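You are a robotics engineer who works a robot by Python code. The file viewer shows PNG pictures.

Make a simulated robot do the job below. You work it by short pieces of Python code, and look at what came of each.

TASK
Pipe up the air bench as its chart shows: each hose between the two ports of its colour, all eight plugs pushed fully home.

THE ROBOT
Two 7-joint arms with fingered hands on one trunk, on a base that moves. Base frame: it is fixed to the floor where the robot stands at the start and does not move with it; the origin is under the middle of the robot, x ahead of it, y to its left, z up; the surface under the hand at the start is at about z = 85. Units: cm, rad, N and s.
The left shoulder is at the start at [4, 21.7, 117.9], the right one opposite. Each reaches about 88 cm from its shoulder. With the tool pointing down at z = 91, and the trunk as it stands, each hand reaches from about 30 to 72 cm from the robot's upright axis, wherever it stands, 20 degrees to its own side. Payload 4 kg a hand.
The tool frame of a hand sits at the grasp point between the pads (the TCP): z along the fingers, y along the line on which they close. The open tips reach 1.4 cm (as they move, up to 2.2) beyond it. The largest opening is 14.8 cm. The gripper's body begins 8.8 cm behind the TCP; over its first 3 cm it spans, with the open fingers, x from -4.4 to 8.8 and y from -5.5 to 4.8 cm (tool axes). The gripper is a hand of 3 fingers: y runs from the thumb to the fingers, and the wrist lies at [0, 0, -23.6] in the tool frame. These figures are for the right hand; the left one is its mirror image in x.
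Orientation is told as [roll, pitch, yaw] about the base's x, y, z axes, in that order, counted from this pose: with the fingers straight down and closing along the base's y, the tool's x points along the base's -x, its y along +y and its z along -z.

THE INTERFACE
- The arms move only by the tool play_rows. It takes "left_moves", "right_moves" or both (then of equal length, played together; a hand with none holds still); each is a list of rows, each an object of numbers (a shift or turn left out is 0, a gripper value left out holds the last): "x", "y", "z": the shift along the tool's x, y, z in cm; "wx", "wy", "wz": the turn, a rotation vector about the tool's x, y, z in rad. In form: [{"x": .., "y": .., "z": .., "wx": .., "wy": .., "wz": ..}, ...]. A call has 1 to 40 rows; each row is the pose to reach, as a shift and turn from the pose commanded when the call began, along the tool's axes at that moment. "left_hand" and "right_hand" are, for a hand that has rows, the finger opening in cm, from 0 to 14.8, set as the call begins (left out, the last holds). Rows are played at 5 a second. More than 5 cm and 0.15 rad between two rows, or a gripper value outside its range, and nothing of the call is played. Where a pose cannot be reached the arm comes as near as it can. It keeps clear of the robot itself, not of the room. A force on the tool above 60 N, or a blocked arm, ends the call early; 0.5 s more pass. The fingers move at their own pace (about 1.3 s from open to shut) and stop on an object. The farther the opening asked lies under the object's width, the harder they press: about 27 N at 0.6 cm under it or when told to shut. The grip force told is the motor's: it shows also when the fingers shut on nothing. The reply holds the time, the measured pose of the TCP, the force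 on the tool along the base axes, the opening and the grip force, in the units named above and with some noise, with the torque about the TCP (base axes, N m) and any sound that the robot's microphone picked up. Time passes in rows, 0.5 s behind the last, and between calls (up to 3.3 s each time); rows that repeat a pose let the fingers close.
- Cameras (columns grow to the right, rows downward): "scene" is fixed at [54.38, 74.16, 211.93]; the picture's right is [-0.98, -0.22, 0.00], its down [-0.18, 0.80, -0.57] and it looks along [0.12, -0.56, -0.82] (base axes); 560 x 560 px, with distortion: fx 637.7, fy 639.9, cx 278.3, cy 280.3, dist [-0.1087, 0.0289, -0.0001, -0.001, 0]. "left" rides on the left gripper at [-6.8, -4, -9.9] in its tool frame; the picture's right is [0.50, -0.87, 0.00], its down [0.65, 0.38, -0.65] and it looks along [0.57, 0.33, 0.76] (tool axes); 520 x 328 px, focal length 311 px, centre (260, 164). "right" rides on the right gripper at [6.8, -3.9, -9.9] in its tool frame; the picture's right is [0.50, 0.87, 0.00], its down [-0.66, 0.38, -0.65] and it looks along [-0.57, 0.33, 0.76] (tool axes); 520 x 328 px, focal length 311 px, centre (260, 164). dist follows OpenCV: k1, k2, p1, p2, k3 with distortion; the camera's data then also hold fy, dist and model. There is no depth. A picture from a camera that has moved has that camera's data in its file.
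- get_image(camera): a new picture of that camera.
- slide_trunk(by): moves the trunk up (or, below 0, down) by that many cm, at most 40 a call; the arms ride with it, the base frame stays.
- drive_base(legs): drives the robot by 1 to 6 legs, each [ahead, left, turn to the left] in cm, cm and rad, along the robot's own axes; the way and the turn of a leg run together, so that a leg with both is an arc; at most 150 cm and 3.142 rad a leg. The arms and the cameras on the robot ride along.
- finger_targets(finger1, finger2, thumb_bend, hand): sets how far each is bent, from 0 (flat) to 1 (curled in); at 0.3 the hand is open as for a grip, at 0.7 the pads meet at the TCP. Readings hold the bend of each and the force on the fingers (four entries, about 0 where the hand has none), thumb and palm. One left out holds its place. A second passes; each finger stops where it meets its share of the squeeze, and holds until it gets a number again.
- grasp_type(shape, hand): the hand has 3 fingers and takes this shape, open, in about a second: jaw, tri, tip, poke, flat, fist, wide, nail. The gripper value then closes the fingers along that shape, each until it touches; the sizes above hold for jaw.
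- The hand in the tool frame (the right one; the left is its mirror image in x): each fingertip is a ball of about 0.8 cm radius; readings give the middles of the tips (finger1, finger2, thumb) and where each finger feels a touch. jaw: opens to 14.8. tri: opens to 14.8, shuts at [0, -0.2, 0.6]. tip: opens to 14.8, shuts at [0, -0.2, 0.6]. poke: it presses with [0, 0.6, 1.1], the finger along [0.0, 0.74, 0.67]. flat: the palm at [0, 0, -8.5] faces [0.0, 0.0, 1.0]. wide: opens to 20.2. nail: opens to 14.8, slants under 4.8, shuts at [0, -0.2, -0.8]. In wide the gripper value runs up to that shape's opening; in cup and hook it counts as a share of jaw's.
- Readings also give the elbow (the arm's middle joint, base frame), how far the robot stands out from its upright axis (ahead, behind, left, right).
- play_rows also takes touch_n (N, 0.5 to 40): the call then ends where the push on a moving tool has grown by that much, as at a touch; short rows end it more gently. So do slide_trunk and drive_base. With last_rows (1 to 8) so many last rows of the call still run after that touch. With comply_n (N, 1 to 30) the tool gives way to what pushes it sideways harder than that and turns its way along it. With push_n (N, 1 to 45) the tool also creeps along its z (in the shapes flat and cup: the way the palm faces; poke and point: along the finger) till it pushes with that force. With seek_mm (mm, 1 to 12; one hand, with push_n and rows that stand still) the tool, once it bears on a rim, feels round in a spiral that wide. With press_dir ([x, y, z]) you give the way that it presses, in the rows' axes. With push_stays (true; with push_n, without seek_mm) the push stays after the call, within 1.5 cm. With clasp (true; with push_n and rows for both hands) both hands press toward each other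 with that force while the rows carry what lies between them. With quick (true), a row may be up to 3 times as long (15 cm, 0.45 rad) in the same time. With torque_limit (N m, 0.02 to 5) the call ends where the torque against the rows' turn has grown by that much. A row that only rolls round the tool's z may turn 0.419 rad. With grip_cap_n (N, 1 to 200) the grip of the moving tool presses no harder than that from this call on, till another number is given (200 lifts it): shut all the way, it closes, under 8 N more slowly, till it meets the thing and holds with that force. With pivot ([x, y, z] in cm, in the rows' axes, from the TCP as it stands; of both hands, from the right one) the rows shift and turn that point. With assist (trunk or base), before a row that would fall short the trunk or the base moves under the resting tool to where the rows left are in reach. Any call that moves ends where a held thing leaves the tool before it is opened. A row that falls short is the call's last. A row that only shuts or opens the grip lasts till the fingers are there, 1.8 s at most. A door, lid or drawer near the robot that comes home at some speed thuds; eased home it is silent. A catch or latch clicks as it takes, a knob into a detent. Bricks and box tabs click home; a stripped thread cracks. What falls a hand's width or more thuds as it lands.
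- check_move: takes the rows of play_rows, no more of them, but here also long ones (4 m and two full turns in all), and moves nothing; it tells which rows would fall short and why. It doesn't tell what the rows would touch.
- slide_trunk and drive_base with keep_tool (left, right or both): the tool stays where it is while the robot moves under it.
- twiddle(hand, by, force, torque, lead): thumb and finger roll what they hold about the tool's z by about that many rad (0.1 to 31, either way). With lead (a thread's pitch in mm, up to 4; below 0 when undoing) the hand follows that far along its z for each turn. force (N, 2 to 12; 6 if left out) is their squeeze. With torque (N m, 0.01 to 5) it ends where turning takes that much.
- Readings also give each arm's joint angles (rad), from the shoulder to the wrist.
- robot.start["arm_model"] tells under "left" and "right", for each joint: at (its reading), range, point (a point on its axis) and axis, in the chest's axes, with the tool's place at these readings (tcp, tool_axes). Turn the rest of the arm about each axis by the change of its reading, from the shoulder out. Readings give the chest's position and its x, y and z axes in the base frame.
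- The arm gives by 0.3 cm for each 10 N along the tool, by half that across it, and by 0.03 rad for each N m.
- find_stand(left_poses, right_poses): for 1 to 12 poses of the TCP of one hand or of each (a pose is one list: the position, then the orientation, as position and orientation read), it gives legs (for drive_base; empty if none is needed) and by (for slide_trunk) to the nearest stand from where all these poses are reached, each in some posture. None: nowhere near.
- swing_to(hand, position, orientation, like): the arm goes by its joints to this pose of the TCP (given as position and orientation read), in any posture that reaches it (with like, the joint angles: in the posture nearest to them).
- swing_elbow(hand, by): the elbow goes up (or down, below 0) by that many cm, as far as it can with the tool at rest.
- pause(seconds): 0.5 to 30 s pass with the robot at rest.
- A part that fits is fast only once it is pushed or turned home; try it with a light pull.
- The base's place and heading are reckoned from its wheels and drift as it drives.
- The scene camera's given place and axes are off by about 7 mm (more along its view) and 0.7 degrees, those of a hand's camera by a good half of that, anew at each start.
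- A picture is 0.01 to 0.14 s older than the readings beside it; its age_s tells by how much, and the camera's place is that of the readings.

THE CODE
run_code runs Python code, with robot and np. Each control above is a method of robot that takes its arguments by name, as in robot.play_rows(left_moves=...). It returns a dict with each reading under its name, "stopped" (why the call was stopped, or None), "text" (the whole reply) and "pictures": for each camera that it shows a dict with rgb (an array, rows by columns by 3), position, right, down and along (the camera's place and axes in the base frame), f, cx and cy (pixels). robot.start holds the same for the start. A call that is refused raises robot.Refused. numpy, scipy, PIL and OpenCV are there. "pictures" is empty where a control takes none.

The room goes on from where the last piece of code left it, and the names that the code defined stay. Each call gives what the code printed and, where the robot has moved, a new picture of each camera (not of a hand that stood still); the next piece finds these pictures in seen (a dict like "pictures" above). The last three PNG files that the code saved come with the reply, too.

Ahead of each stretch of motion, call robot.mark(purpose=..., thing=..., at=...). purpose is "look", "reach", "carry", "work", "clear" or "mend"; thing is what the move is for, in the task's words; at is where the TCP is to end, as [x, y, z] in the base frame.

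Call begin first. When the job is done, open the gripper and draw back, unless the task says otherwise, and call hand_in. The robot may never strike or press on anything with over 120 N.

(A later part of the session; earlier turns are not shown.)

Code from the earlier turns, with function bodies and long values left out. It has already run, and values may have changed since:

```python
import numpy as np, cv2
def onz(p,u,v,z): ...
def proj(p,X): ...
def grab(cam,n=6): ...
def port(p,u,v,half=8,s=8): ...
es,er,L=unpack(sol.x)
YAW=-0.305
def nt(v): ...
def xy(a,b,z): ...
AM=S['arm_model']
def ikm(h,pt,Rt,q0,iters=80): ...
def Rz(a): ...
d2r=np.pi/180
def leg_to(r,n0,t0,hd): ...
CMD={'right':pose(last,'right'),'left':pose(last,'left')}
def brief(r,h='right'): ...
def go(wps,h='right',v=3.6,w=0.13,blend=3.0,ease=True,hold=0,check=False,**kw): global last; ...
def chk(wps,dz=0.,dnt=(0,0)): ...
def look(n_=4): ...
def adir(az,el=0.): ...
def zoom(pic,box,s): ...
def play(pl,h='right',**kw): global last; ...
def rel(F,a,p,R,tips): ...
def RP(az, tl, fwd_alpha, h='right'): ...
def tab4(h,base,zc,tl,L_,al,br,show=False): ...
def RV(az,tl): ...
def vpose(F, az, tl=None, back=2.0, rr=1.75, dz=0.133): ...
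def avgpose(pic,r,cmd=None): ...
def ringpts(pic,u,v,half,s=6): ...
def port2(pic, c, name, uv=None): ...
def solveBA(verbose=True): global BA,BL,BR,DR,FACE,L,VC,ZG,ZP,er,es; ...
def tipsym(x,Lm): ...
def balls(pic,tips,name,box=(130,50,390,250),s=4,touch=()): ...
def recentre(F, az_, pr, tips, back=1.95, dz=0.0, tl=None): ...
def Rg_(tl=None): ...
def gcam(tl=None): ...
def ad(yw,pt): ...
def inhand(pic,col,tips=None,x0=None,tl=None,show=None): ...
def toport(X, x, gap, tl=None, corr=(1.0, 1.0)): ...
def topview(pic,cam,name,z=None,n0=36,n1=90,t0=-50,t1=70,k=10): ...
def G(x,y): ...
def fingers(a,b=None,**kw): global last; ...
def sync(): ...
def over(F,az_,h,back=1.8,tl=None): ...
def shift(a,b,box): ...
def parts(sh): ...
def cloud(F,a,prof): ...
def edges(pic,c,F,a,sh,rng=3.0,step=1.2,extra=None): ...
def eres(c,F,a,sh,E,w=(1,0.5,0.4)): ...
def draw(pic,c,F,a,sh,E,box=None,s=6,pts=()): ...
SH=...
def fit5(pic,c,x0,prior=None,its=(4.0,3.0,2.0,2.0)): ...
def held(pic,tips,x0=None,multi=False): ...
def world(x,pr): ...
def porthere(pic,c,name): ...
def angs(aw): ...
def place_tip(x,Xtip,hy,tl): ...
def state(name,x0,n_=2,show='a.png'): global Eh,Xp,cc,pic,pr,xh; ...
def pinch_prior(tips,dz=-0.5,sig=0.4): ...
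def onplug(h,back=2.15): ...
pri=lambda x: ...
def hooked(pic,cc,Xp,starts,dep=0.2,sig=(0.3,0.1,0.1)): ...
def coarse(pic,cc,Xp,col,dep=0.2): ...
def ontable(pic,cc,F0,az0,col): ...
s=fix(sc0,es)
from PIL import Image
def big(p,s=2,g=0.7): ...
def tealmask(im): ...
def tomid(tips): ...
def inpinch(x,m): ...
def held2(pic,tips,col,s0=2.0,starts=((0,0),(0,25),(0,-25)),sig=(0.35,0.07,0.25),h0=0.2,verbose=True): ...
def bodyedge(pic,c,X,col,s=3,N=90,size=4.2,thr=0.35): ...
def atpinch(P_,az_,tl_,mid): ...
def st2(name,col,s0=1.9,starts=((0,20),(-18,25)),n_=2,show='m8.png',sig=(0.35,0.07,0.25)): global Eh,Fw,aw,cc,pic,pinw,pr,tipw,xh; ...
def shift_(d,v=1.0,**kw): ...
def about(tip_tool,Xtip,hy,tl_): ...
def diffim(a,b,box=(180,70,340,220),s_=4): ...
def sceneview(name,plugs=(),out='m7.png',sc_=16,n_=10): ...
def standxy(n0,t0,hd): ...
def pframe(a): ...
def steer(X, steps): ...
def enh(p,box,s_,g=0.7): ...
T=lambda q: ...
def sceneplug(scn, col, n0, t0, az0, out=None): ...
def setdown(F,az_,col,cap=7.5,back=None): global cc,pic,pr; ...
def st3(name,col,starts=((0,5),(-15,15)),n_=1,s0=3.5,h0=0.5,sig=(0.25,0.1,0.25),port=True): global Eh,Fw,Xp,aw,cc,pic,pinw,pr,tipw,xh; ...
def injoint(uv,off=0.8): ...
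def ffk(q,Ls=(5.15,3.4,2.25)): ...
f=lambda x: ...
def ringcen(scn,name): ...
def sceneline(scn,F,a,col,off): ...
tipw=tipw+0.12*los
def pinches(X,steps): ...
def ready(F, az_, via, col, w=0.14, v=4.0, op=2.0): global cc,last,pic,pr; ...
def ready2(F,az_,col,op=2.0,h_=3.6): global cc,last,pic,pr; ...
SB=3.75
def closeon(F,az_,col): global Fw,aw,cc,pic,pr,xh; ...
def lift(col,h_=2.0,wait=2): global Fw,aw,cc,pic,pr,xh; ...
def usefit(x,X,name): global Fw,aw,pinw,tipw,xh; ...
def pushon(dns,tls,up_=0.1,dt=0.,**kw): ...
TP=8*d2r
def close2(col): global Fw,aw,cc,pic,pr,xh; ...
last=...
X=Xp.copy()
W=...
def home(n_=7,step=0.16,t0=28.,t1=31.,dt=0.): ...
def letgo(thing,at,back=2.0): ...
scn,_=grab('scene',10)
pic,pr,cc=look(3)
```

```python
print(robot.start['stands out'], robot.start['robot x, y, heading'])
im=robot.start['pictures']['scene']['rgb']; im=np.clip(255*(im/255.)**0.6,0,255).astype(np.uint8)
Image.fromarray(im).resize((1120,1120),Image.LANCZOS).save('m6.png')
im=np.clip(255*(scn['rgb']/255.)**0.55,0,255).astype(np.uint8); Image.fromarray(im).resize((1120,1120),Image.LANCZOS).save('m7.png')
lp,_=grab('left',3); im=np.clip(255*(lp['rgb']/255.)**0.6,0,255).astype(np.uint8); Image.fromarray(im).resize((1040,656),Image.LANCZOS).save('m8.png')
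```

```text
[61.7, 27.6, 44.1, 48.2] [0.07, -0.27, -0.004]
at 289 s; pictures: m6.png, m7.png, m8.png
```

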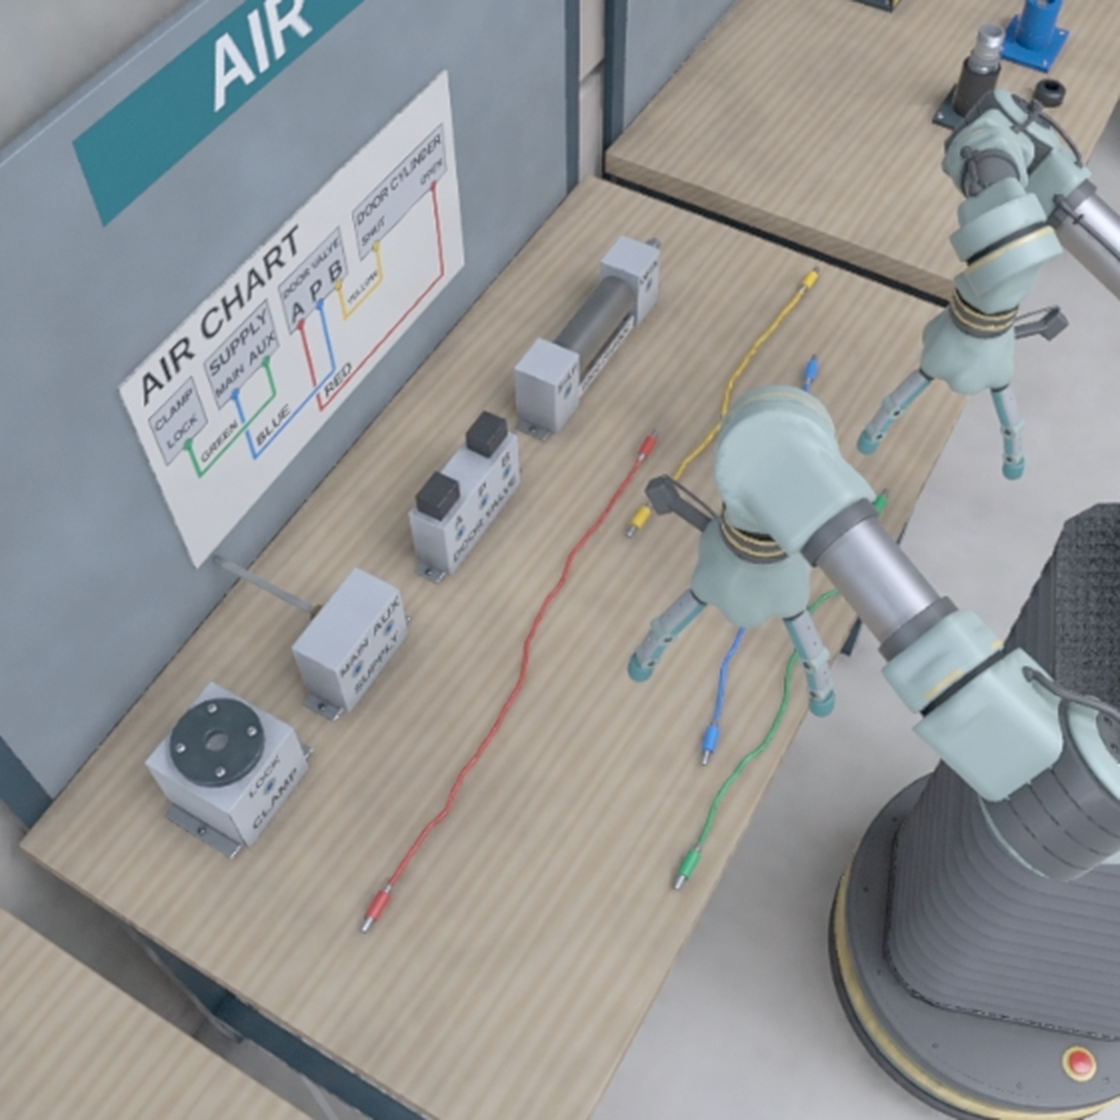

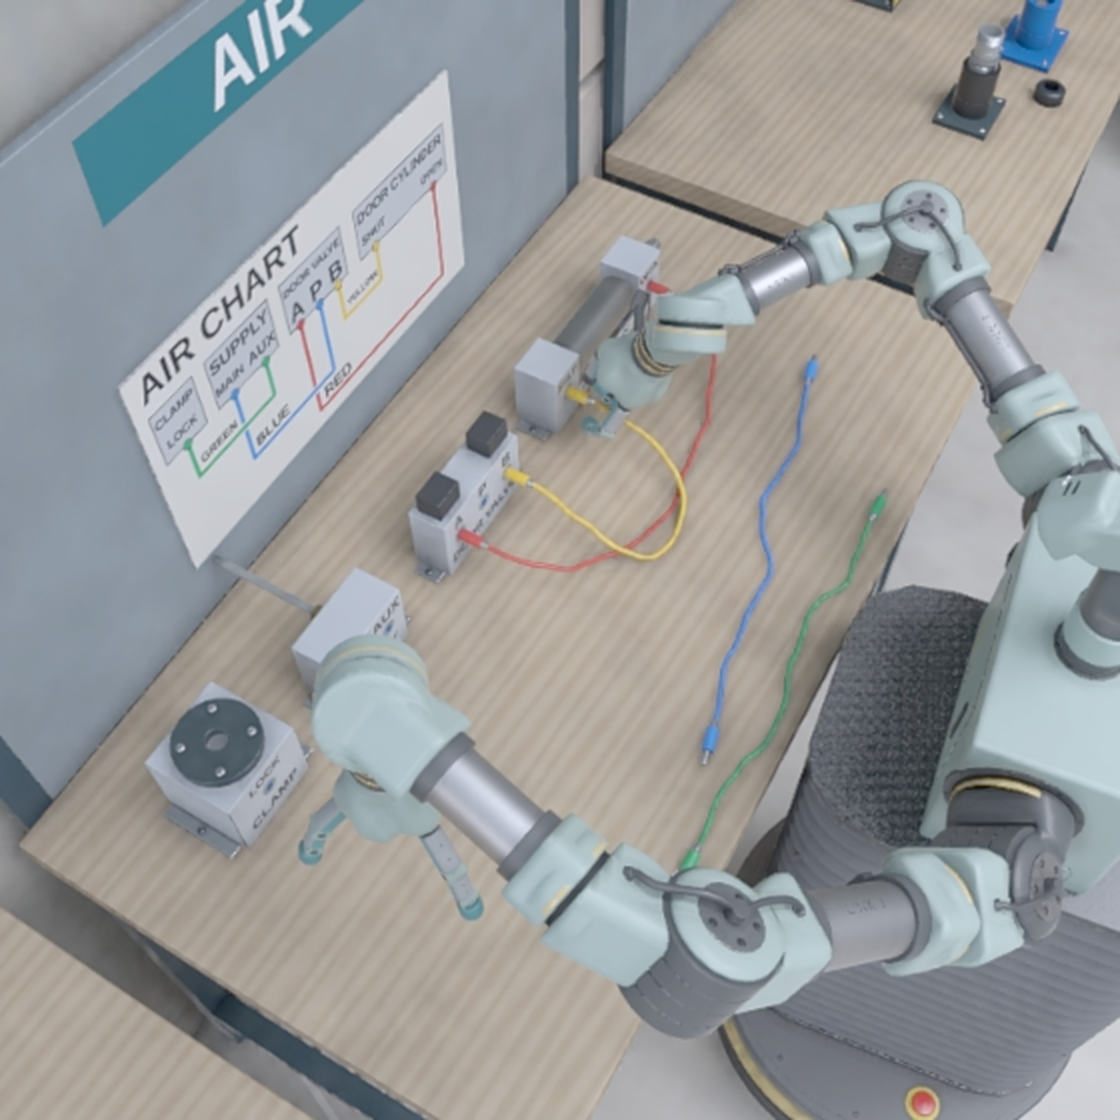

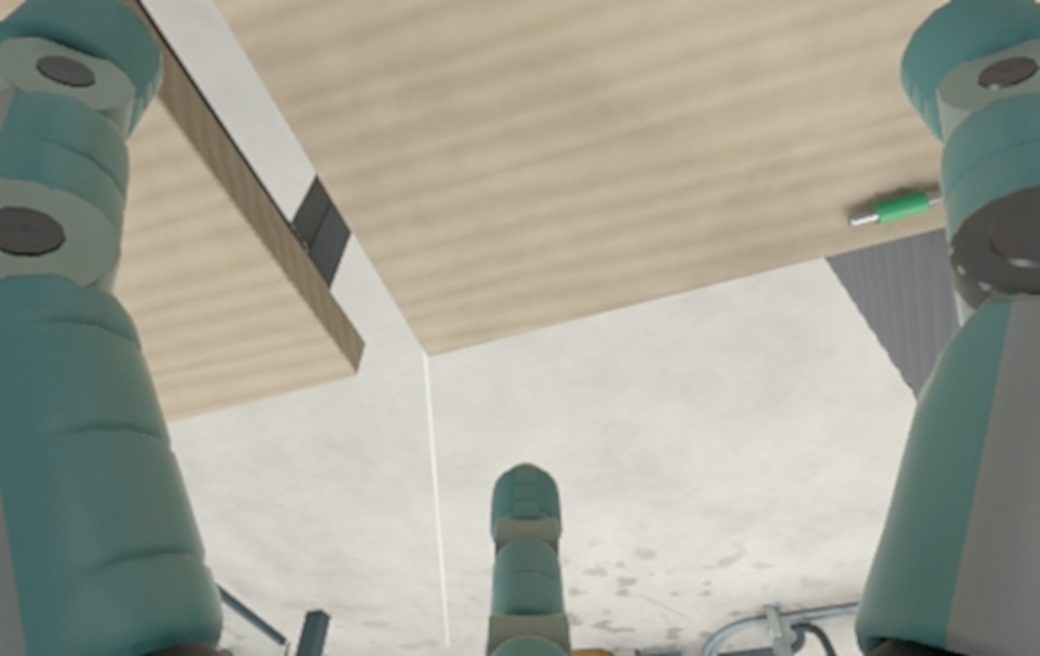

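```python
print('leg foot',nt(onz(s,425,327.5,0)).round(1))
def poses(t_R=-3):
    return [('pickBL',xy(47.5,23,85.2),102*d2r+YAW),('pickGL',xy(42.4,37.5,85.2),90*d2r+YAW),('pickBR',xy(53,t_R,85.2),-105*d2r+YAW),('pickGR',xy(45,19,85.2),-105*d2r+YAW)]
ports=[(k,xy(79,nt(L[k])[1],89.3),YAW) for k in ('P','AUX','MAIN','LOCK')]
ports2=[(k,xy(81.3,nt(L[k])[1],90.6),YAW) for k in ('P','AUX','MAIN','LOCK')]
for t0_,hd in ((46,0.1),(50,0.0),(50,0.1),(54,0.0),(54,0.1),(58,0)):
    print('---',t0_,hd)
    b=standxy(14.5,t0_,hd)
    tab4('right',b,105.2,8*d2r,poses()+ports,270*d2r,1)
    tab4('right',b,105.2,31*d2r,ports2,270*d2r,1)
```

```text
leg foot [ 43.3 -44.5  -0. ]
--- 46 0.1
right (np.float64(27.644266871858072), np.float64(39.52270877758115), -0.205) 105.2 8 270 1 pickBL:0.05 pickGL:0.00(!1.9) pickBR:0.46 pickGR:0.00(!0.9) P:0.75 AUX:0.77 MAIN:0.72 LOCK:0.23
right (np.float64(27.644266871858072), np.float64(39.52270877758115), -0.205) 105.2 31 270 1 P:0.58 AUX:0.60 MAIN:0.62 LOCK:0.40
--- 50 0.0
right (np.float64(28.84543957269512), np.float64(43.338096587852064), -0.305) 105.2 8 270 1 pickBL:0.15 pickGL:0.00(!1.3) pickBR:0.53 pickGR:0.05 P:0.83 AUX:0.78 MAIN:0.66 LOCK:0.17
right (np.float64(28.84543957269512), np.float64(43.338096587852064), -0.305) 105.2 31 270 1 P:0.61 AUX:0.67 MAIN:0.63 LOCK:0.37
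--- 50 0.1
right (np.float64(28.84543957269512), np.float64(43.338096587852064), -0.205) 105.2 8 270 1 pickBL:0.08 pickGL:0.00(!2.8) pickBR:0.45 pickGR:0.00(!0.4) P:0.74 AUX:0.77 MAIN:0.78 LOCK:0.39
right (np.float64(28.84543957269512), np.float64(43.338096587852064), -0.205) 105.2 31 270 1 P:0.60 AUX:0.55 MAIN:0.60 LOCK:0.51
--- 54 0.0
right (np.float64(30.046612273532165), np.float64(47.15348439812297), -0.305) 105.2 8 270 1 pickBL:0.20 pickGL:0.00(!1.7) pickBR:0.51 pickGR:0.09 P:0.78 AUX:0.81 MAIN:0.74 LOCK:0.33
right (np.float64(30.046612273532165), np.float64(47.15348439812297), -0.305) 105.2 31 270 1 P:0.63 AUX:0.64 MAIN:0.60 LOCK:0.48
--- 54 0.1
right (np.float64(30.046612273532165), np.float64(47.15348439812297), -0.205) 105.2 8 270 1 pickBL:0.14 pickGL:0.00(!3.2) pickBR:0.46 pickGR:0.02 P:0.74 AUX:0.74 MAIN:0.77 LOCK:0.51
right (np.float64(30.046612273532165), np.float64(47.15348439812297), -0.205) 105.2 31 270 1 P:0.64 AUX:0.56 MAIN:0.59 LOCK:0.62
--- 58 0
right (np.float64(31.24778497436921), np.float64(50.968872208393876), -0.305) 105.2 8 270 1 pickBL:0.27 pickGL:0.00(!1.7) pickBR:0.51 pickGR:0.15 P:0.73 AUX:0.81 MAIN:0.82 LOCK:0.45
right (np.float64(31.24778497436921), np.float64(50.968872208393876), -0.305) 105.2 31 270 1 P:0.67 AUX:0.63 MAIN:0.64 LOCK:0.58
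at 289 s; pictures: none, as the robot has not moved
```

```python
def marg(base,zc,tl,P_,az,q0=None):
    Rb=Rz(-base[2]); pt=Rb@(np.array(P_)-np.array([base[0],base[1],zc]))-np.array([.5,0,0]); Rt=Rb@RP(az,tl,270*d2r,'right')
    q7=1.7-(az-base[2])*0.9+(np.pi-(270*d2r)%(2*np.pi))
    q,e,m=ikm('right',pt,Rt,np.array([1.4,0.5,-1.35,1.3,-2.4,1.8,q7]) if q0 is None else q0,40); return q,e,m
print(np.round(AM['right']['range'],2))
b=standxy(14.5,50,0); print(marg(b,105.2,8*d2r,xy(42.4,37.5,85.2),90*d2r+YAW))
for n0 in (14.5,11):
  for t0_,hd in ((50,0.0),(52,0.1),(52,-0.15)):
    for zc in (105,112,119):
        b=standxy(n0,t0_,hd); o=[]
        for nm,P_,az_ in poses()+ports:
            q,e,m=marg(b,zc,8*d2r,P_,az_); o.append(f'{nm}:{m:.2f}'+(f'(!{e:.1f})' if e>0.1 else ''))
        print(n0,t0_,hd,zc,' '.join(o))
```

```text
[[-1.15  2.97]
 [-0.4   2.57]
 [-2.57  2.57]
 [ 0.03  2.51]
 [-2.86  2.86]
 [-2.86  2.86]
 [-3.    3.  ]]
(array([ 1.326,  0.636, -1.122,  2.513, -2.209,  2.21 , -0.497]), np.float64(1.335781584858078), np.float64(4.440892098500626e-16))
14.5 50 0.0 105 pickBL:0.15 pickGL:0.00(!1.3) pickBR:0.53 pickGR:0.05 P:0.82 AUX:0.78 MAIN:0.65 LOCK:0.16
14.5 50 0.0 112 pickBL:0.15 pickGL:0.00(!1.3) pickBR:0.57 pickGR:0.05 P:0.72 AUX:0.77 MAIN:0.66 LOCK:0.20
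14.5 50 0.0 119 pickBL:0.21 pickGL:0.00 pickBR:0.60 pickGR:0.11 P:0.75 AUX:0.71 MAIN:0.66 LOCK:0.17
14.5 52 0.1 105 pickBL:0.11 pickGL:0.00(!3.0) pickBR:0.46 pickGR:0.00 P:0.73 AUX:0.80 MAIN:0.79 LOCK:0.45
14.5 52 0.1 112 pickBL:0.11 pickGL:0.00(!3.0) pickBR:0.58 pickGR:0.00 P:0.69 AUX:0.71 MAIN:0.76 LOCK:0.47
14.5 52 0.1 119 pickBL:0.17 pickGL:0.00(!1.7) pickBR:0.63 pickGR:0.06 P:0.71 AUX:0.70 MAIN:0.70 LOCK:0.45
14.5 52 -0.15 105 pickBL:0.29 pickGL:0.03 pickBR:0.63 pickGR:0.18 P:0.58 AUX:0.56 MAIN:0.43 LOCK:0.00(!1.2)
14.5 52 -0.15 112 pickBL:0.29 pickGL:0.03 pickBR:0.64 pickGR:0.18 P:0.65 AUX:0.57 MAIN:0.45 LOCK:0.00(!0.9)
14.5 52 -0.15 119 pickBL:0.34 pickGL:0.09 pickBR:0.59 pickGR:0.24 P:0.60 AUX:0.56 MAIN:0.43 LOCK:0.00(!1.1)
11 50 0.0 105 pickBL:0.28 pickGL:0.05 pickBR:0.57 pickGR:0.17 P:0.61 AUX:0.67 MAIN:0.53 LOCK:0.06(!1.6)
11 50 0.0 112 pickBL:0.28 pickGL:0.05 pickBR:0.61 pickGR:0.17 P:0.67 AUX:0.68 MAIN:0.55 LOCK:0.06(!1.3)
11 50 0.0 119 pickBL:0.33 pickGL:0.11 pickBR:0.63 pickGR:0.23 P:0.63 AUX:0.67 MAIN:0.54 LOCK:0.06(!1.6)
11 52 0.1 105 pickBL:0.23 pickGL:0.00(!0.8) pickBR:0.47 pickGR:0.12 P:0.76 AUX:0.77 MAIN:0.76 LOCK:0.29
11 52 0.1 112 pickBL:0.23 pickGL:0.00(!0.7) pickBR:0.57 pickGR:0.12 P:0.74 AUX:0.73 MAIN:0.75 LOCK:0.33
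11 52 0.1 119 pickBL:0.28 pickGL:0.03 pickBR:0.65 pickGR:0.18 P:0.72 AUX:0.76 MAIN:0.75 LOCK:0.30
11 52 -0.15 105 pickBL:0.42 pickGL:0.16 pickBR:0.66 pickGR:0.31 P:0.16(!1.2) AUX:0.22 MAIN:0.16(!0.4) LOCK:0.00(!3.2)
11 52 -0.15 112 pickBL:0.42 pickGL:0.16 pickBR:0.66 pickGR:0.31 P:0.16(!1.0) AUX:0.38 MAIN:0.17(!0.1) LOCK:0.00(!3.0)
11 52 -0.15 119 pickBL:0.47 pickGL:0.21 pickBR:0.65 pickGR:0.36 P:0.16(!1.2) AUX:0.28 MAIN:0.16(!0.3) LOCK:0.00(!3.2)
at 289 s; pictures: none, as the robot has not moved
```

```python
PP=[p for p in poses() if p[0]!='pickBR']+[p for p in ports if p[0] in('P','LOCK')]
for n0,t0_,hd in ((14,52,0.02),(12.5,53,0.02),(12.5,53,0.08),(11,54,0.05),(11,56,0.03),(10,58,0.05)):
    for zc in (120,126,132):
        b=standxy(n0,t0_,hd); o=[]
        for nm,P_,az_ in PP:
            q,e,m=marg(b,zc,8*d2r,P_,az_); o.append(f'{nm}:{m:.2f}'+(f'(!{e:.1f})' if e>0.1 else ''))
        print(n0,t0_,hd,zc,' '.join(o),'leg',round(np.hypot(41.3-n0,max(0,64.5-t0_)),1))
```

```text
14 52 0.02 120 pickBL:0.25 pickGL:0.00 pickGR:0.15 P:0.71 LOCK:0.27 leg 30.0
14 52 0.02 126 pickBL:0.34 pickGL:0.11 pickGR:0.25 P:0.72 LOCK:0.20 leg 30.0
14 52 0.02 132 pickBL:0.47 pickGL:0.15 pickGR:0.21 P:0.63 LOCK:0.11(!0.7) leg 30.0
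12.5 53 0.02 120 pickBL:0.31 pickGL:0.04 pickGR:0.20 P:0.74 LOCK:0.22 leg 31.0
12.5 53 0.02 126 pickBL:0.40 pickGL:0.15 pickGR:0.30 P:0.62 LOCK:0.12(!0.3) leg 31.0
12.5 53 0.02 132 pickBL:0.53 pickGL:0.21 pickGR:0.26 P:0.29 LOCK:0.13(!1.4) leg 31.0
12.5 53 0.08 120 pickBL:0.27 pickGL:0.00 pickGR:0.17 P:0.72 LOCK:0.37 leg 31.0
12.5 53 0.08 126 pickBL:0.37 pickGL:0.11 pickGR:0.27 P:0.72 LOCK:0.31 leg 31.0
12.5 53 0.08 132 pickBL:0.49 pickGL:0.16 pickGR:0.24 P:0.55 LOCK:0.16(!0.5) leg 31.0
11 54 0.05 120 pickBL:0.35 pickGL:0.07 pickGR:0.25 P:0.60 LOCK:0.22 leg 32.1
11 54 0.05 126 pickBL:0.45 pickGL:0.17 pickGR:0.34 P:0.42 LOCK:0.16(!0.6) leg 32.1
11 54 0.05 132 pickBL:0.57 pickGL:0.24 pickGR:0.30 P:0.16(!0.7) LOCK:0.16(!1.6) leg 32.1
11 56 0.03 120 pickBL:0.40 pickGL:0.08 pickGR:0.28 P:0.42 LOCK:0.27 leg 31.5
11 56 0.03 126 pickBL:0.49 pickGL:0.19 pickGR:0.38 P:0.16(!0.3) LOCK:0.16(!0.4) leg 31.5
11 56 0.03 132 pickBL:0.61 pickGL:0.27 pickGR:0.33 P:0.16(!1.3) LOCK:0.16(!1.4) leg 31.5
10 58 0.05 120 pickBL:0.45 pickGL:0.10 pickGR:0.33 P:0.16(!0.5) LOCK:0.34 leg 32.0
10 58 0.05 126 pickBL:0.54 pickGL:0.21 pickGR:0.41 P:0.16(!1.1) LOCK:0.16(!0.3) leg 32.0
10 58 0.05 132 pickBL:0.66 pickGL:0.31 pickGR:0.37 P:0.16(!2.1) LOCK:0.16(!1.3) leg 32.0
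at 289 s; pictures: none, as the robot has not moved
```

```python
Fb,azb=sceneplug(scn,'blue',46.8,26,102*d2r); print(nt(Fb))
robot.mark(purpose='reach',thing='blue hose plug for SUPPLY MAIN',at=list(np.round(over(Fb,azb,0,SB,TP)[0],1)))
last=r=robot.slide_trunk(by=20.5); brief(r); print(r['left_position'])
if not r['stopped']:
    lg=leg_to(last,12.5,54,0.05); print(lg)
    last=r=robot.drive_base(legs=[lg]); brief(r); print(r['robot x, y, heading'],nt(np.array(r['left_position'])))
sync()
scn,_=grab('scene',10); topview(scn,s,'m6.png')
```

```text
blue centre [46.83 25.94 85.68] az 102.8
[46.513 27.348 85.684]
t 292.1 stopped None | nt [ 79.67  -6.26 110.51] ori [-30.9   0.4  89.9] F(nt) [-0.6  0.2  0.2] T [-0.03  0.02  0.02]
  gap 3.67 grip 0.1 bend [0.6, 0.6, 1.0] ff [0.0, 0.0, 0.0, 0.0, 0.0, 0.1] tips [[2.32, 1.29, 0.6], [-2.31, 1.31, 0.64], [0.08, 2.78, -3.78]] q [ 1.98  0.78 -2.01  1.75 -2.19  1.32  0.79] elbow [ 49. -28. 136.] chest z 125.63
[76.19, 37.04, 130.33]
[1.45, 40.3, -0.071]
t 294.8 stopped None | nt [ 76.1   28.71 110.63] ori [-30.9   0.3  85.9] F(nt) [ 0.5  0.2 -0.1] T [ 0.03 -0.01  0.  ]
  gap 3.67 grip 0.0 bend [0.6, 0.6, 1.0] ff [0.0, 0.0, 0.0, 0.0, 0.0, 0.0] tips [[2.32, 1.29, 0.6], [-2.31, 1.31, 0.64], [0.08, 2.78, -3.78]] q [ 1.98  0.78 -2.01  1.75 -2.19  1.33  0.79] elbow [ 45.  10. 136.] chest z 125.5
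[28.19, 47.24, -0.258] [ 62.568  94.574 130.49 ]
at 295 s; pictures: scene, right, left, m6.png
```

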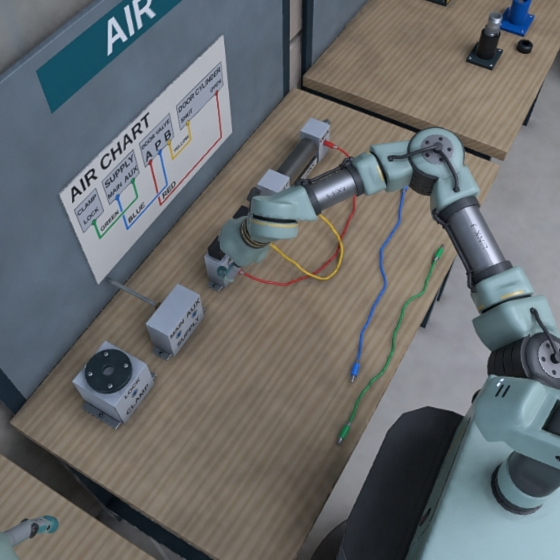

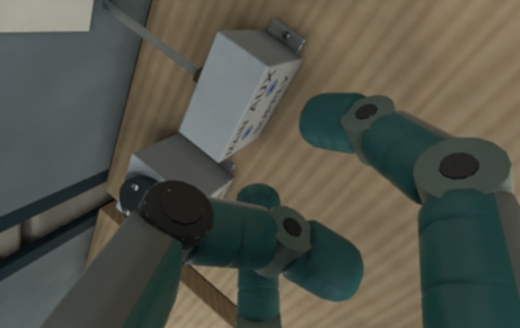

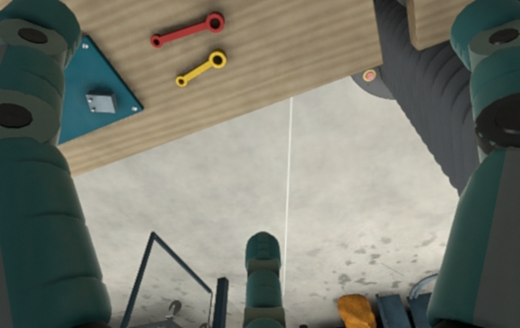

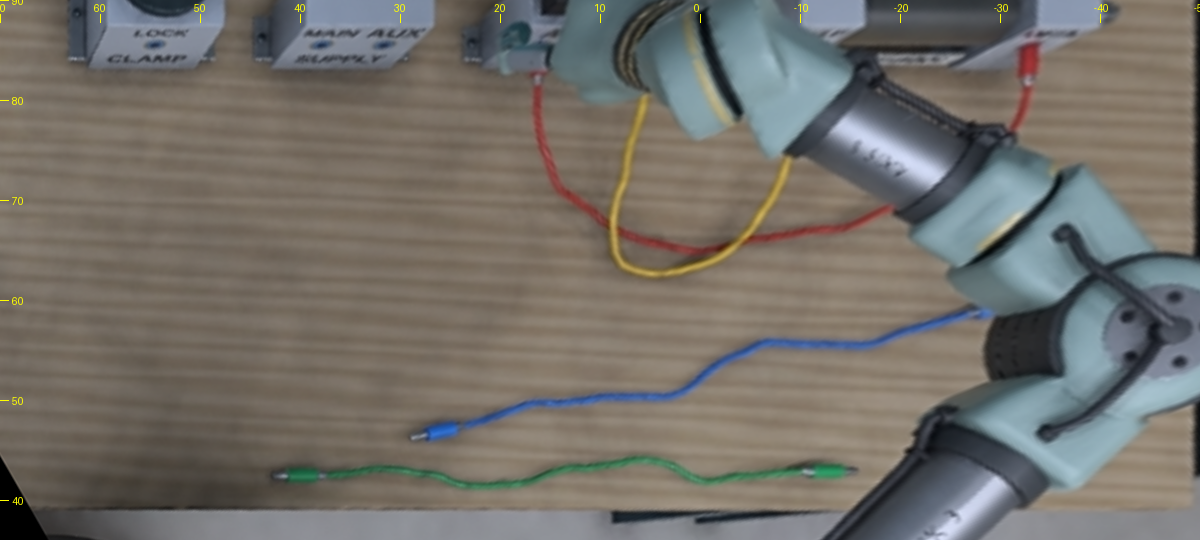

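```python
pic,pr,cc=look(6)
for k in ('AUX','MAIN'):
    uv=proj(cc,L[k]); print(k,uv.round(1))
    try:
        q=port(pic,*uv,half=12,s=4); print(np.round(q,1), nt(onz(cc,*q,ZP)).round(2), nt(L[k]).round(2))
    except Exception as e: print(e)
im=np.clip(255*(zoom(pic,(200,50,330,180),8)/255.)**0.8,0,255).astype(np.uint8)
for k in ('AUX','MAIN'):
    q=((proj(cc,L[k])-[200,50])*8-0.5).round().astype(int); cv2.drawMarker(im,(int(q[0]),int(q[1])),(255,0,255),cv2.MARKER_CROSS,14,1)
Image.fromarray(im).save('m8.png')
TP=8*d2r
W=[(xy(58,24,100),RV(60*d2r,14*d2r)),over(Fb,azb,3.8,SB,TP),over(Fb,azb,0,SB,TP)]
print(chk(W)); mid=np.array([0,0.35,-1.15])
print(chk(W+[atpinch((48,25,88.5),100,8,mid),atpinch((58,36,91),60,8,mid),atpinch((77,39.76,90.5),0,8,mid)]))
```

```text
AUX [270.9  85. ]
[271.2  87.5] [83.15 33.94 90.39] [83.31 33.74 90.39]
MAIN [246.3 129.6]
[246.9 131.8] [83.13 39.94 90.39] [83.32 39.76 90.39]
every row is in reach
every row is in reach
at 295 s; pictures: scene, m8.png
```

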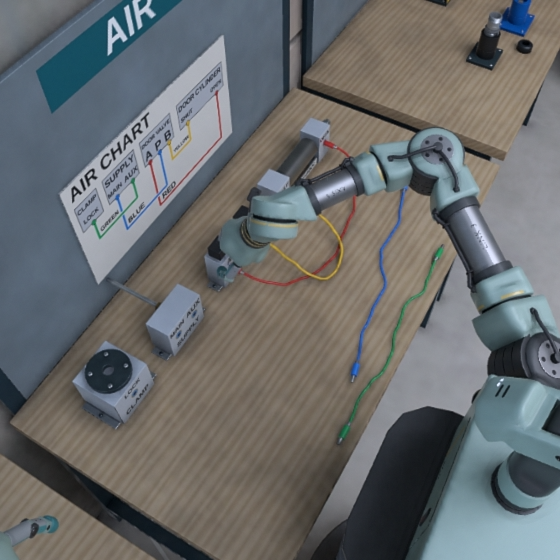

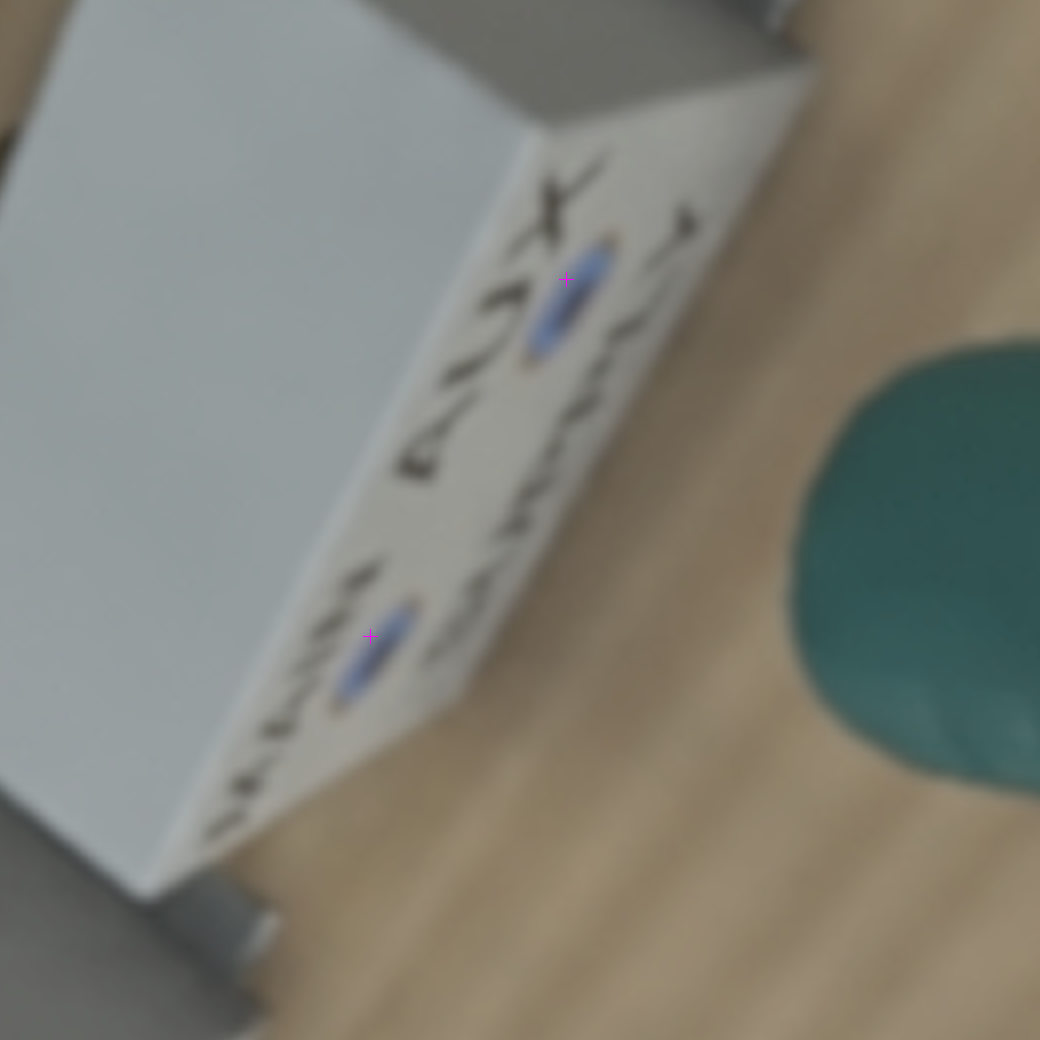

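```python
def ready3(F,az_,via,col,w=0.14,v=4.0,op=2.3):
    global last,pic,pr,cc
    r=go(via+[over(F,az_,3.8,SB,TP)],w=w,v=v,grip_cap_n=200,right_hand=op)
    if r['stopped'] or 'out of reach' in r['text']: return None
    last=r=robot.finger_targets(hand='right',thumb_bend=1); brief(r)
    pic,pr,cc=look(3); F_,a_,E=ontable(pic,cc,F,az_,col); F_[2]=ZG; print(rel(F_,adir(a_),*pr,r['right_fingertips']).round(2))
    draw(pic,cc,F_,adir(a_),SH,E,box=(120,20,370,240),s=4).save('m8.png'); return F_,a_
o_=ready3(Fb,azb,[(xy(56,24,98),RV(66*d2r,13*d2r))],'blue')
if o_: F,az=o_
```

```text
t 298.6 stopped None | nt [47.15 24.84 88.96] ori [  -8.     0.  -167.1] F(nt) [-0.4  0.3  0.1] T [-0.02  0.05  0.02]
  gap 2.18 grip 0.1 bend [0.69, 0.69, 0.57] ff [0.1, 0.0, 0.0, 0.1, 0.2, 0.0] tips [[1.71, 1.02, -0.81], [-1.7, 0.97, -0.8], [-0.05, -1.91, -0.77]] q [ 1.66  1.19 -2.18  2.24 -2.14  1.21 -1.01] elbow [ 35.  -0. 125.] chest z 125.33
  > right joints allow a turn about the tool's z of: [4.189, -2.094]
t 299.6 stopped None | nt [47.16 24.85 88.97] ori [  -8.     0.  -167.2] F(nt) [-1.3  0.6 -0.1] T [ 0.   -0.01  0.03]
  gap 2.06 grip 0.0 bend [0.69, 0.69, 0.97] ff [0.0, 0.1, 0.0, 0.0, 0.0, 0.0] tips [[1.71, 1.02, -0.81], [-1.7, 0.97, -0.8], [-0.01, 2.52, -3.53]] q [ 1.66  1.19 -2.18  2.24 -2.14  1.21 -1.01] elbow [ 35.  -0. 125.] chest z 125.33
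  > right_mean force: [0.24, 0.01, -0.02]
plug front [46.34 27.51 85.68] az 103.0 res 0.38
 edge fit [46.37 27.52 85.72] 102.7 0.29
[[-3.87 -1.93  3.96]
 [-3.83  1.48  3.96]
 [-5.74 -0.21  6.45]]
at 300 s; pictures: scene, right, m8.png
```

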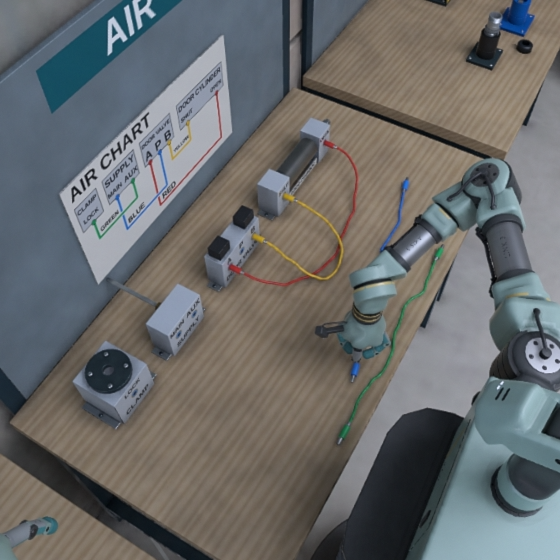

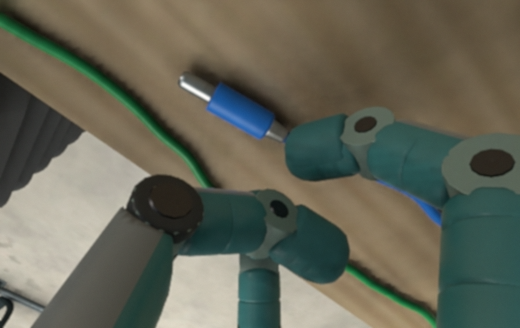

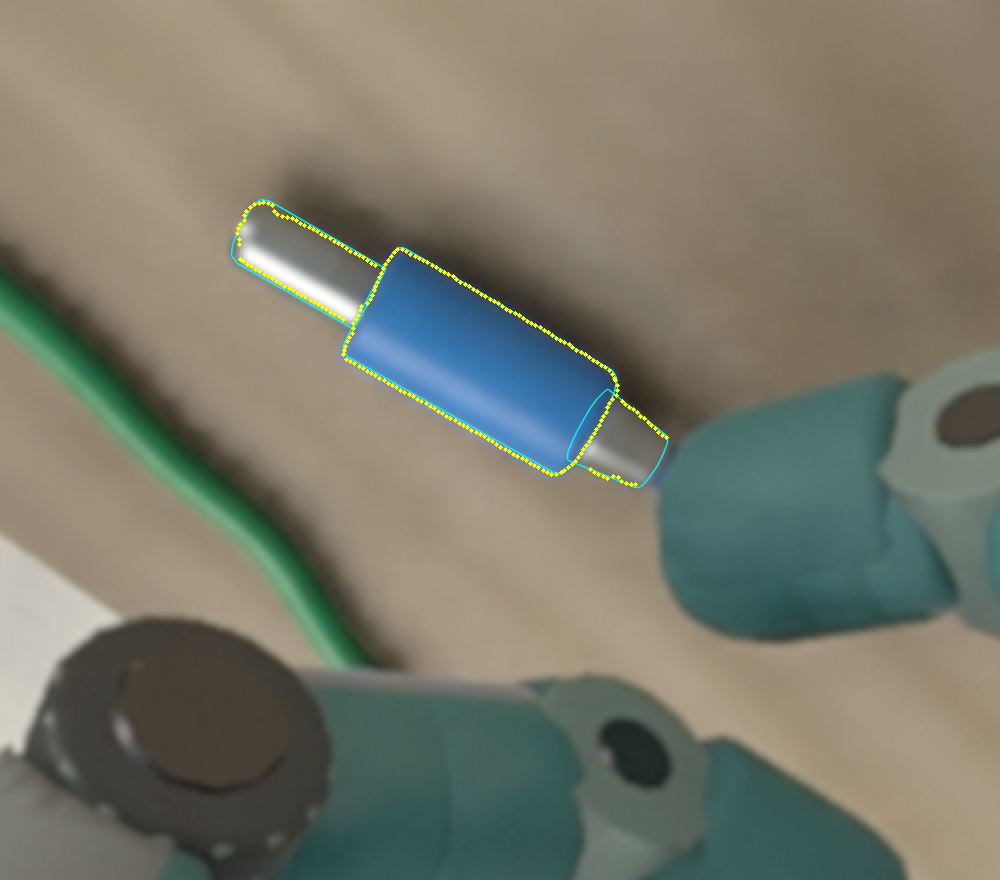

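```python
F,az,rl=setdown(F,az,'blue',cap=10)
ok=abs(rl[0,1]+rl[1,1])<0.5 and -4.15<rl[:2,0].mean()<-3.55 and rl[:2,2].mean()<0.45
print(ok)
if ok:
    close2('blue')
    if min(last['right_finger forces'][:2])<0.8: close2('blue')
```

```text
t 302.5 stopped stopped in row 9 (right hand): the force on the tool changed by as much as was asked; the commanded pose now lies on the row's line, as far along as the tool got | nt [46.76 24.86 85.12] ori [  -7.9    0.  -167.2] F(nt) [ 0.3 -0.   1.2] T [0.01 0.   0.01]
  gap 2.68 grip 1.0 bend [0.69, 0.7, 1.0] ff [0.2, 0.8, 0.0, 0.1, 0.1, 0.0] tips [[1.71, 1.02, -0.81], [-1.6, 1.07, -0.72], [0.02, 2.76, -4.21]] q [ 1.54  1.16 -2.18  2.19 -2.2   1.12 -0.95] elbow [ 36.   0. 123.] chest z 125.33
  > right_touch: [-, [-1.38, 1.28, -0.16], -]
  > right joints allow a turn about the tool's z of: [4.189, -2.094]
  > stopped in row 9 (right hand): the force on the tool changed by as much as was asked; the commanded pose now lies on the row's line, as far along as the tool got
plug front [46.3  27.48 85.68] az 102.8 res 0.36
 edge fit [46.32 27.47 85.71] 102.6 0.36
[[-3.73 -1.64  0.08]
 [-3.78  1.66 -0.02]
 [-5.93  0.04  3.2 ]]
True
t 303.7 stopped None | nt [46.8  24.85 85.11] ori [  -8.     0.  -167.2] F(nt) [ 0.5  0.8 -0.4] T [-0.03 -0.01 -0.02]
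  gap 2.34 grip 0.7 bend [0.74, 0.74, 1.0] ff [0.2, 0.2, 0.0, 0.0, 0.0, 0.0] tips [[1.02, 0.64, -1.2], [-0.88, 0.49, -1.11], [-0.01, 2.76, -4.33]] q [ 1.54  1.16 -2.18  2.19 -2.2   1.12 -0.95] elbow [ 36.   0. 123.] chest z 125.33
  > right_mean force: [0.13, 0.12, 0.4]
 costs [(np.float64(13.0), [-4.0, 24.0]), (np.float64(13.0), [-4.0, 24.0])] 
 body: tip [ 3.55 -0.59  2.58] [-3.5 24.1] [3.47 0.24 0.2 ] 
 edge: tip [ 3.68 -0.36  2.26] [-1.7 21.3] pinch s,l,h [3.46 0.15 0.29] cost 14.4 sec 0.81
[46.56 27.63 85.83] [101.2  -0.6]
t 304.7 stopped None | nt [46.81 24.84 85.11] ori [  -8.     0.  -167.3] F(nt) [ 0.5 -0.  -1.2] T [ 0.   -0.01 -0.05]
  gap 2.42 grip 2.1 bend [0.75, 0.76, 1.0] ff [1.9, 2.0, 0.1, 0.0, 0.1, 0.1] tips [[1.01, 0.36, -1.26], [-0.65, 0.3, -1.15], [-0.01, 2.76, -4.33]] q [ 1.54  1.16 -2.18  2.19 -2.2   1.12 -0.95] elbow [ 36.   0. 123.] chest z 125.33
  > right_mean force: [-0.08, -0.26, 0.18]
  > right_touch: [[0.7, -0.3, -0.63], [-0.42, -0.41, -0.66], -]
 costs [(np.float64(8.4), [-1.0, 27.0]), (np.float64(8.4), [-1.0, 27.0])] 
 body: tip [ 3.68 -0.38  3.06] [-1.1 27.4] [3.53 0.11 0.16] 
 edge: tip [ 3.76 -0.26  2.86] [-0.4 25.4] pinch s,l,h [3.52 0.05 0.2 ] cost 16.4 sec 0.86
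[46.45 27.9  86.25] [102.3   3.5]
at 305 s; pictures: scene, right, m8.png
```

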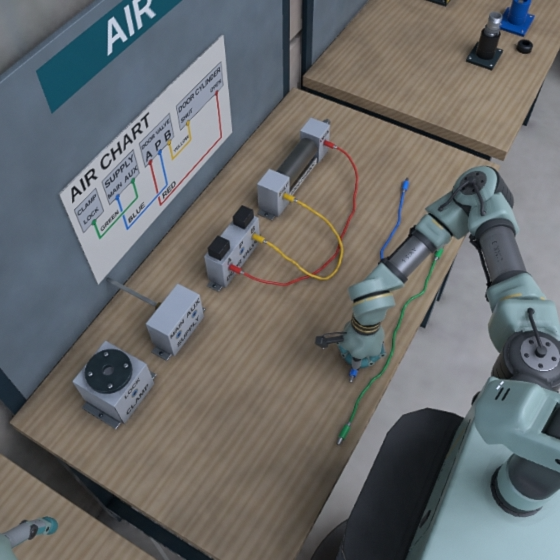

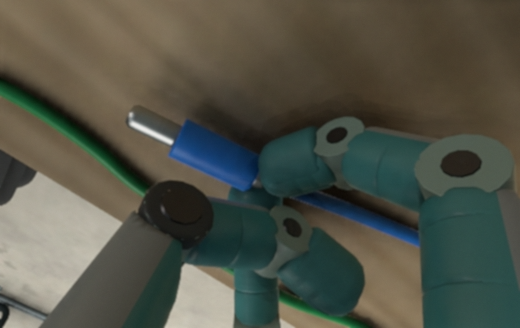

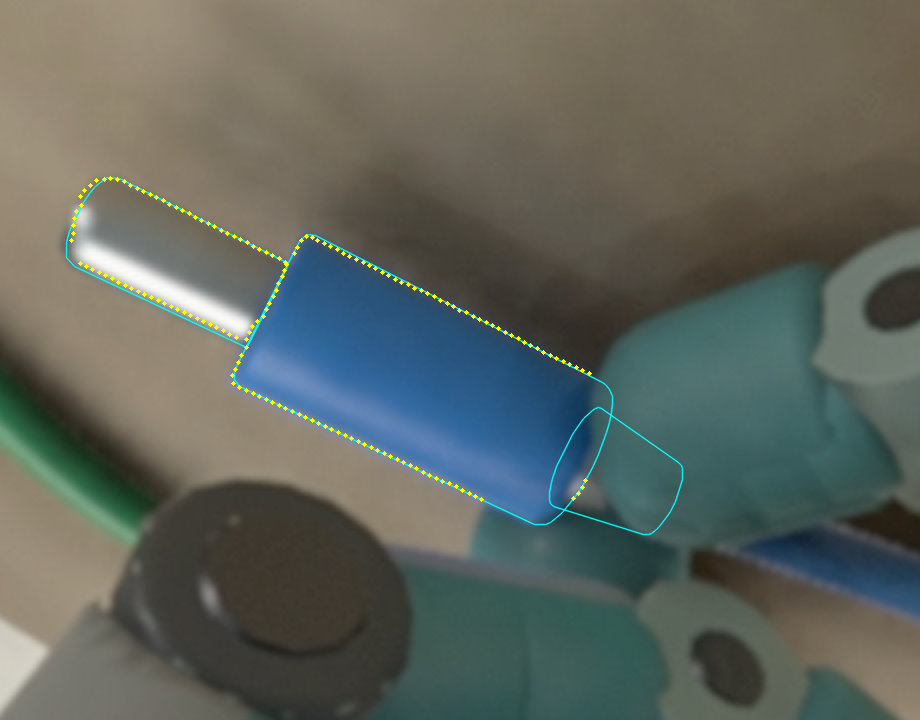

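```python
sync(); mid=np.mean(np.array(last['right_fingertips'])[:2],0); CMD['right']=(pr[0],CMD['right'][1]); P0=nt(pr[0]+pr[1]@mid); print(P0)
robot.mark(purpose='carry',thing='blue hose plug to SUPPLY MAIN',at=list(np.round(atpinch((77.0,39.8,90.2),0,8,mid)[0],1)))
W=[atpinch(P0+[0.1,0.4,2.0],102,8,mid),atpinch((49.5,31,90.4),88,8,mid),atpinch((57,37.8,90.9),58,8,mid),atpinch((68,40.3,90.7),20,8,mid),atpinch((76.8,39.7,90.2),0,8,mid)]
print(chk(W))
r=go(W,v=2.6,w=0.125,blend=1.5)
st3('MAIN','blue',starts=((2,27),(12,35)),h0=0.35,s0=3.55,n_=3)
```

```text
[47.154 24.45  86.234]
every row is in reach
t 308.4 stopped stopped in row 17 (right hand): the held thing left the tool; the commanded pose is now the measured one | nt [68.64 40.5  89.7 ] ori [ -8.   -0.2 110.6] F(nt) [-0.1  0.1  0.4] T [-0.01 -0.    0.01]
  gap 2.35 grip 1.0 bend [0.75, 0.76, 1.0] ff [0.5, 1.5, 0.0, 0.1, 0.0, 0.1] tips [[1.0, 0.27, -1.3], [-0.72, 0.22, -1.15], [-0.01, 2.76, -4.12]] q [ 1.45  0.56 -1.76  1.59 -2.2   1.44  0.36] elbow [ 50.  17. 121.] chest z 125.16
  > right_touch: [[0.65, -0.37, -0.86], [-0.45, -0.35, -0.84], -]
  > right joints allow a turn about the tool's z of: [3.142, -3.491]
  > stopped in row 17 (right hand): the held thing left the tool; the commanded pose is now the measured one
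 costs [(np.float64(4.5), [3.0, 29.0]), (np.float64(4.5), [3.0, 29.0])] 
 body: tip [3.64 0.   3.2 ] [ 2.8 29.4] [3.48 0.08 0.22] 
 edge: tip [3.67 0.04 3.16] [ 2.  30.9] pinch s,l,h [ 3.47 -0.03  0.4 ] cost 12.3 sec 1.05
port not found
tip-hole (n,t,z) [-10.37   2.38   0.9 ] plug yaw,pitch [22.3  9. ] pinch-hole [-14.99   0.46   0.52]
at 308 s; pictures: scene, right, m8.png, m7.png
```

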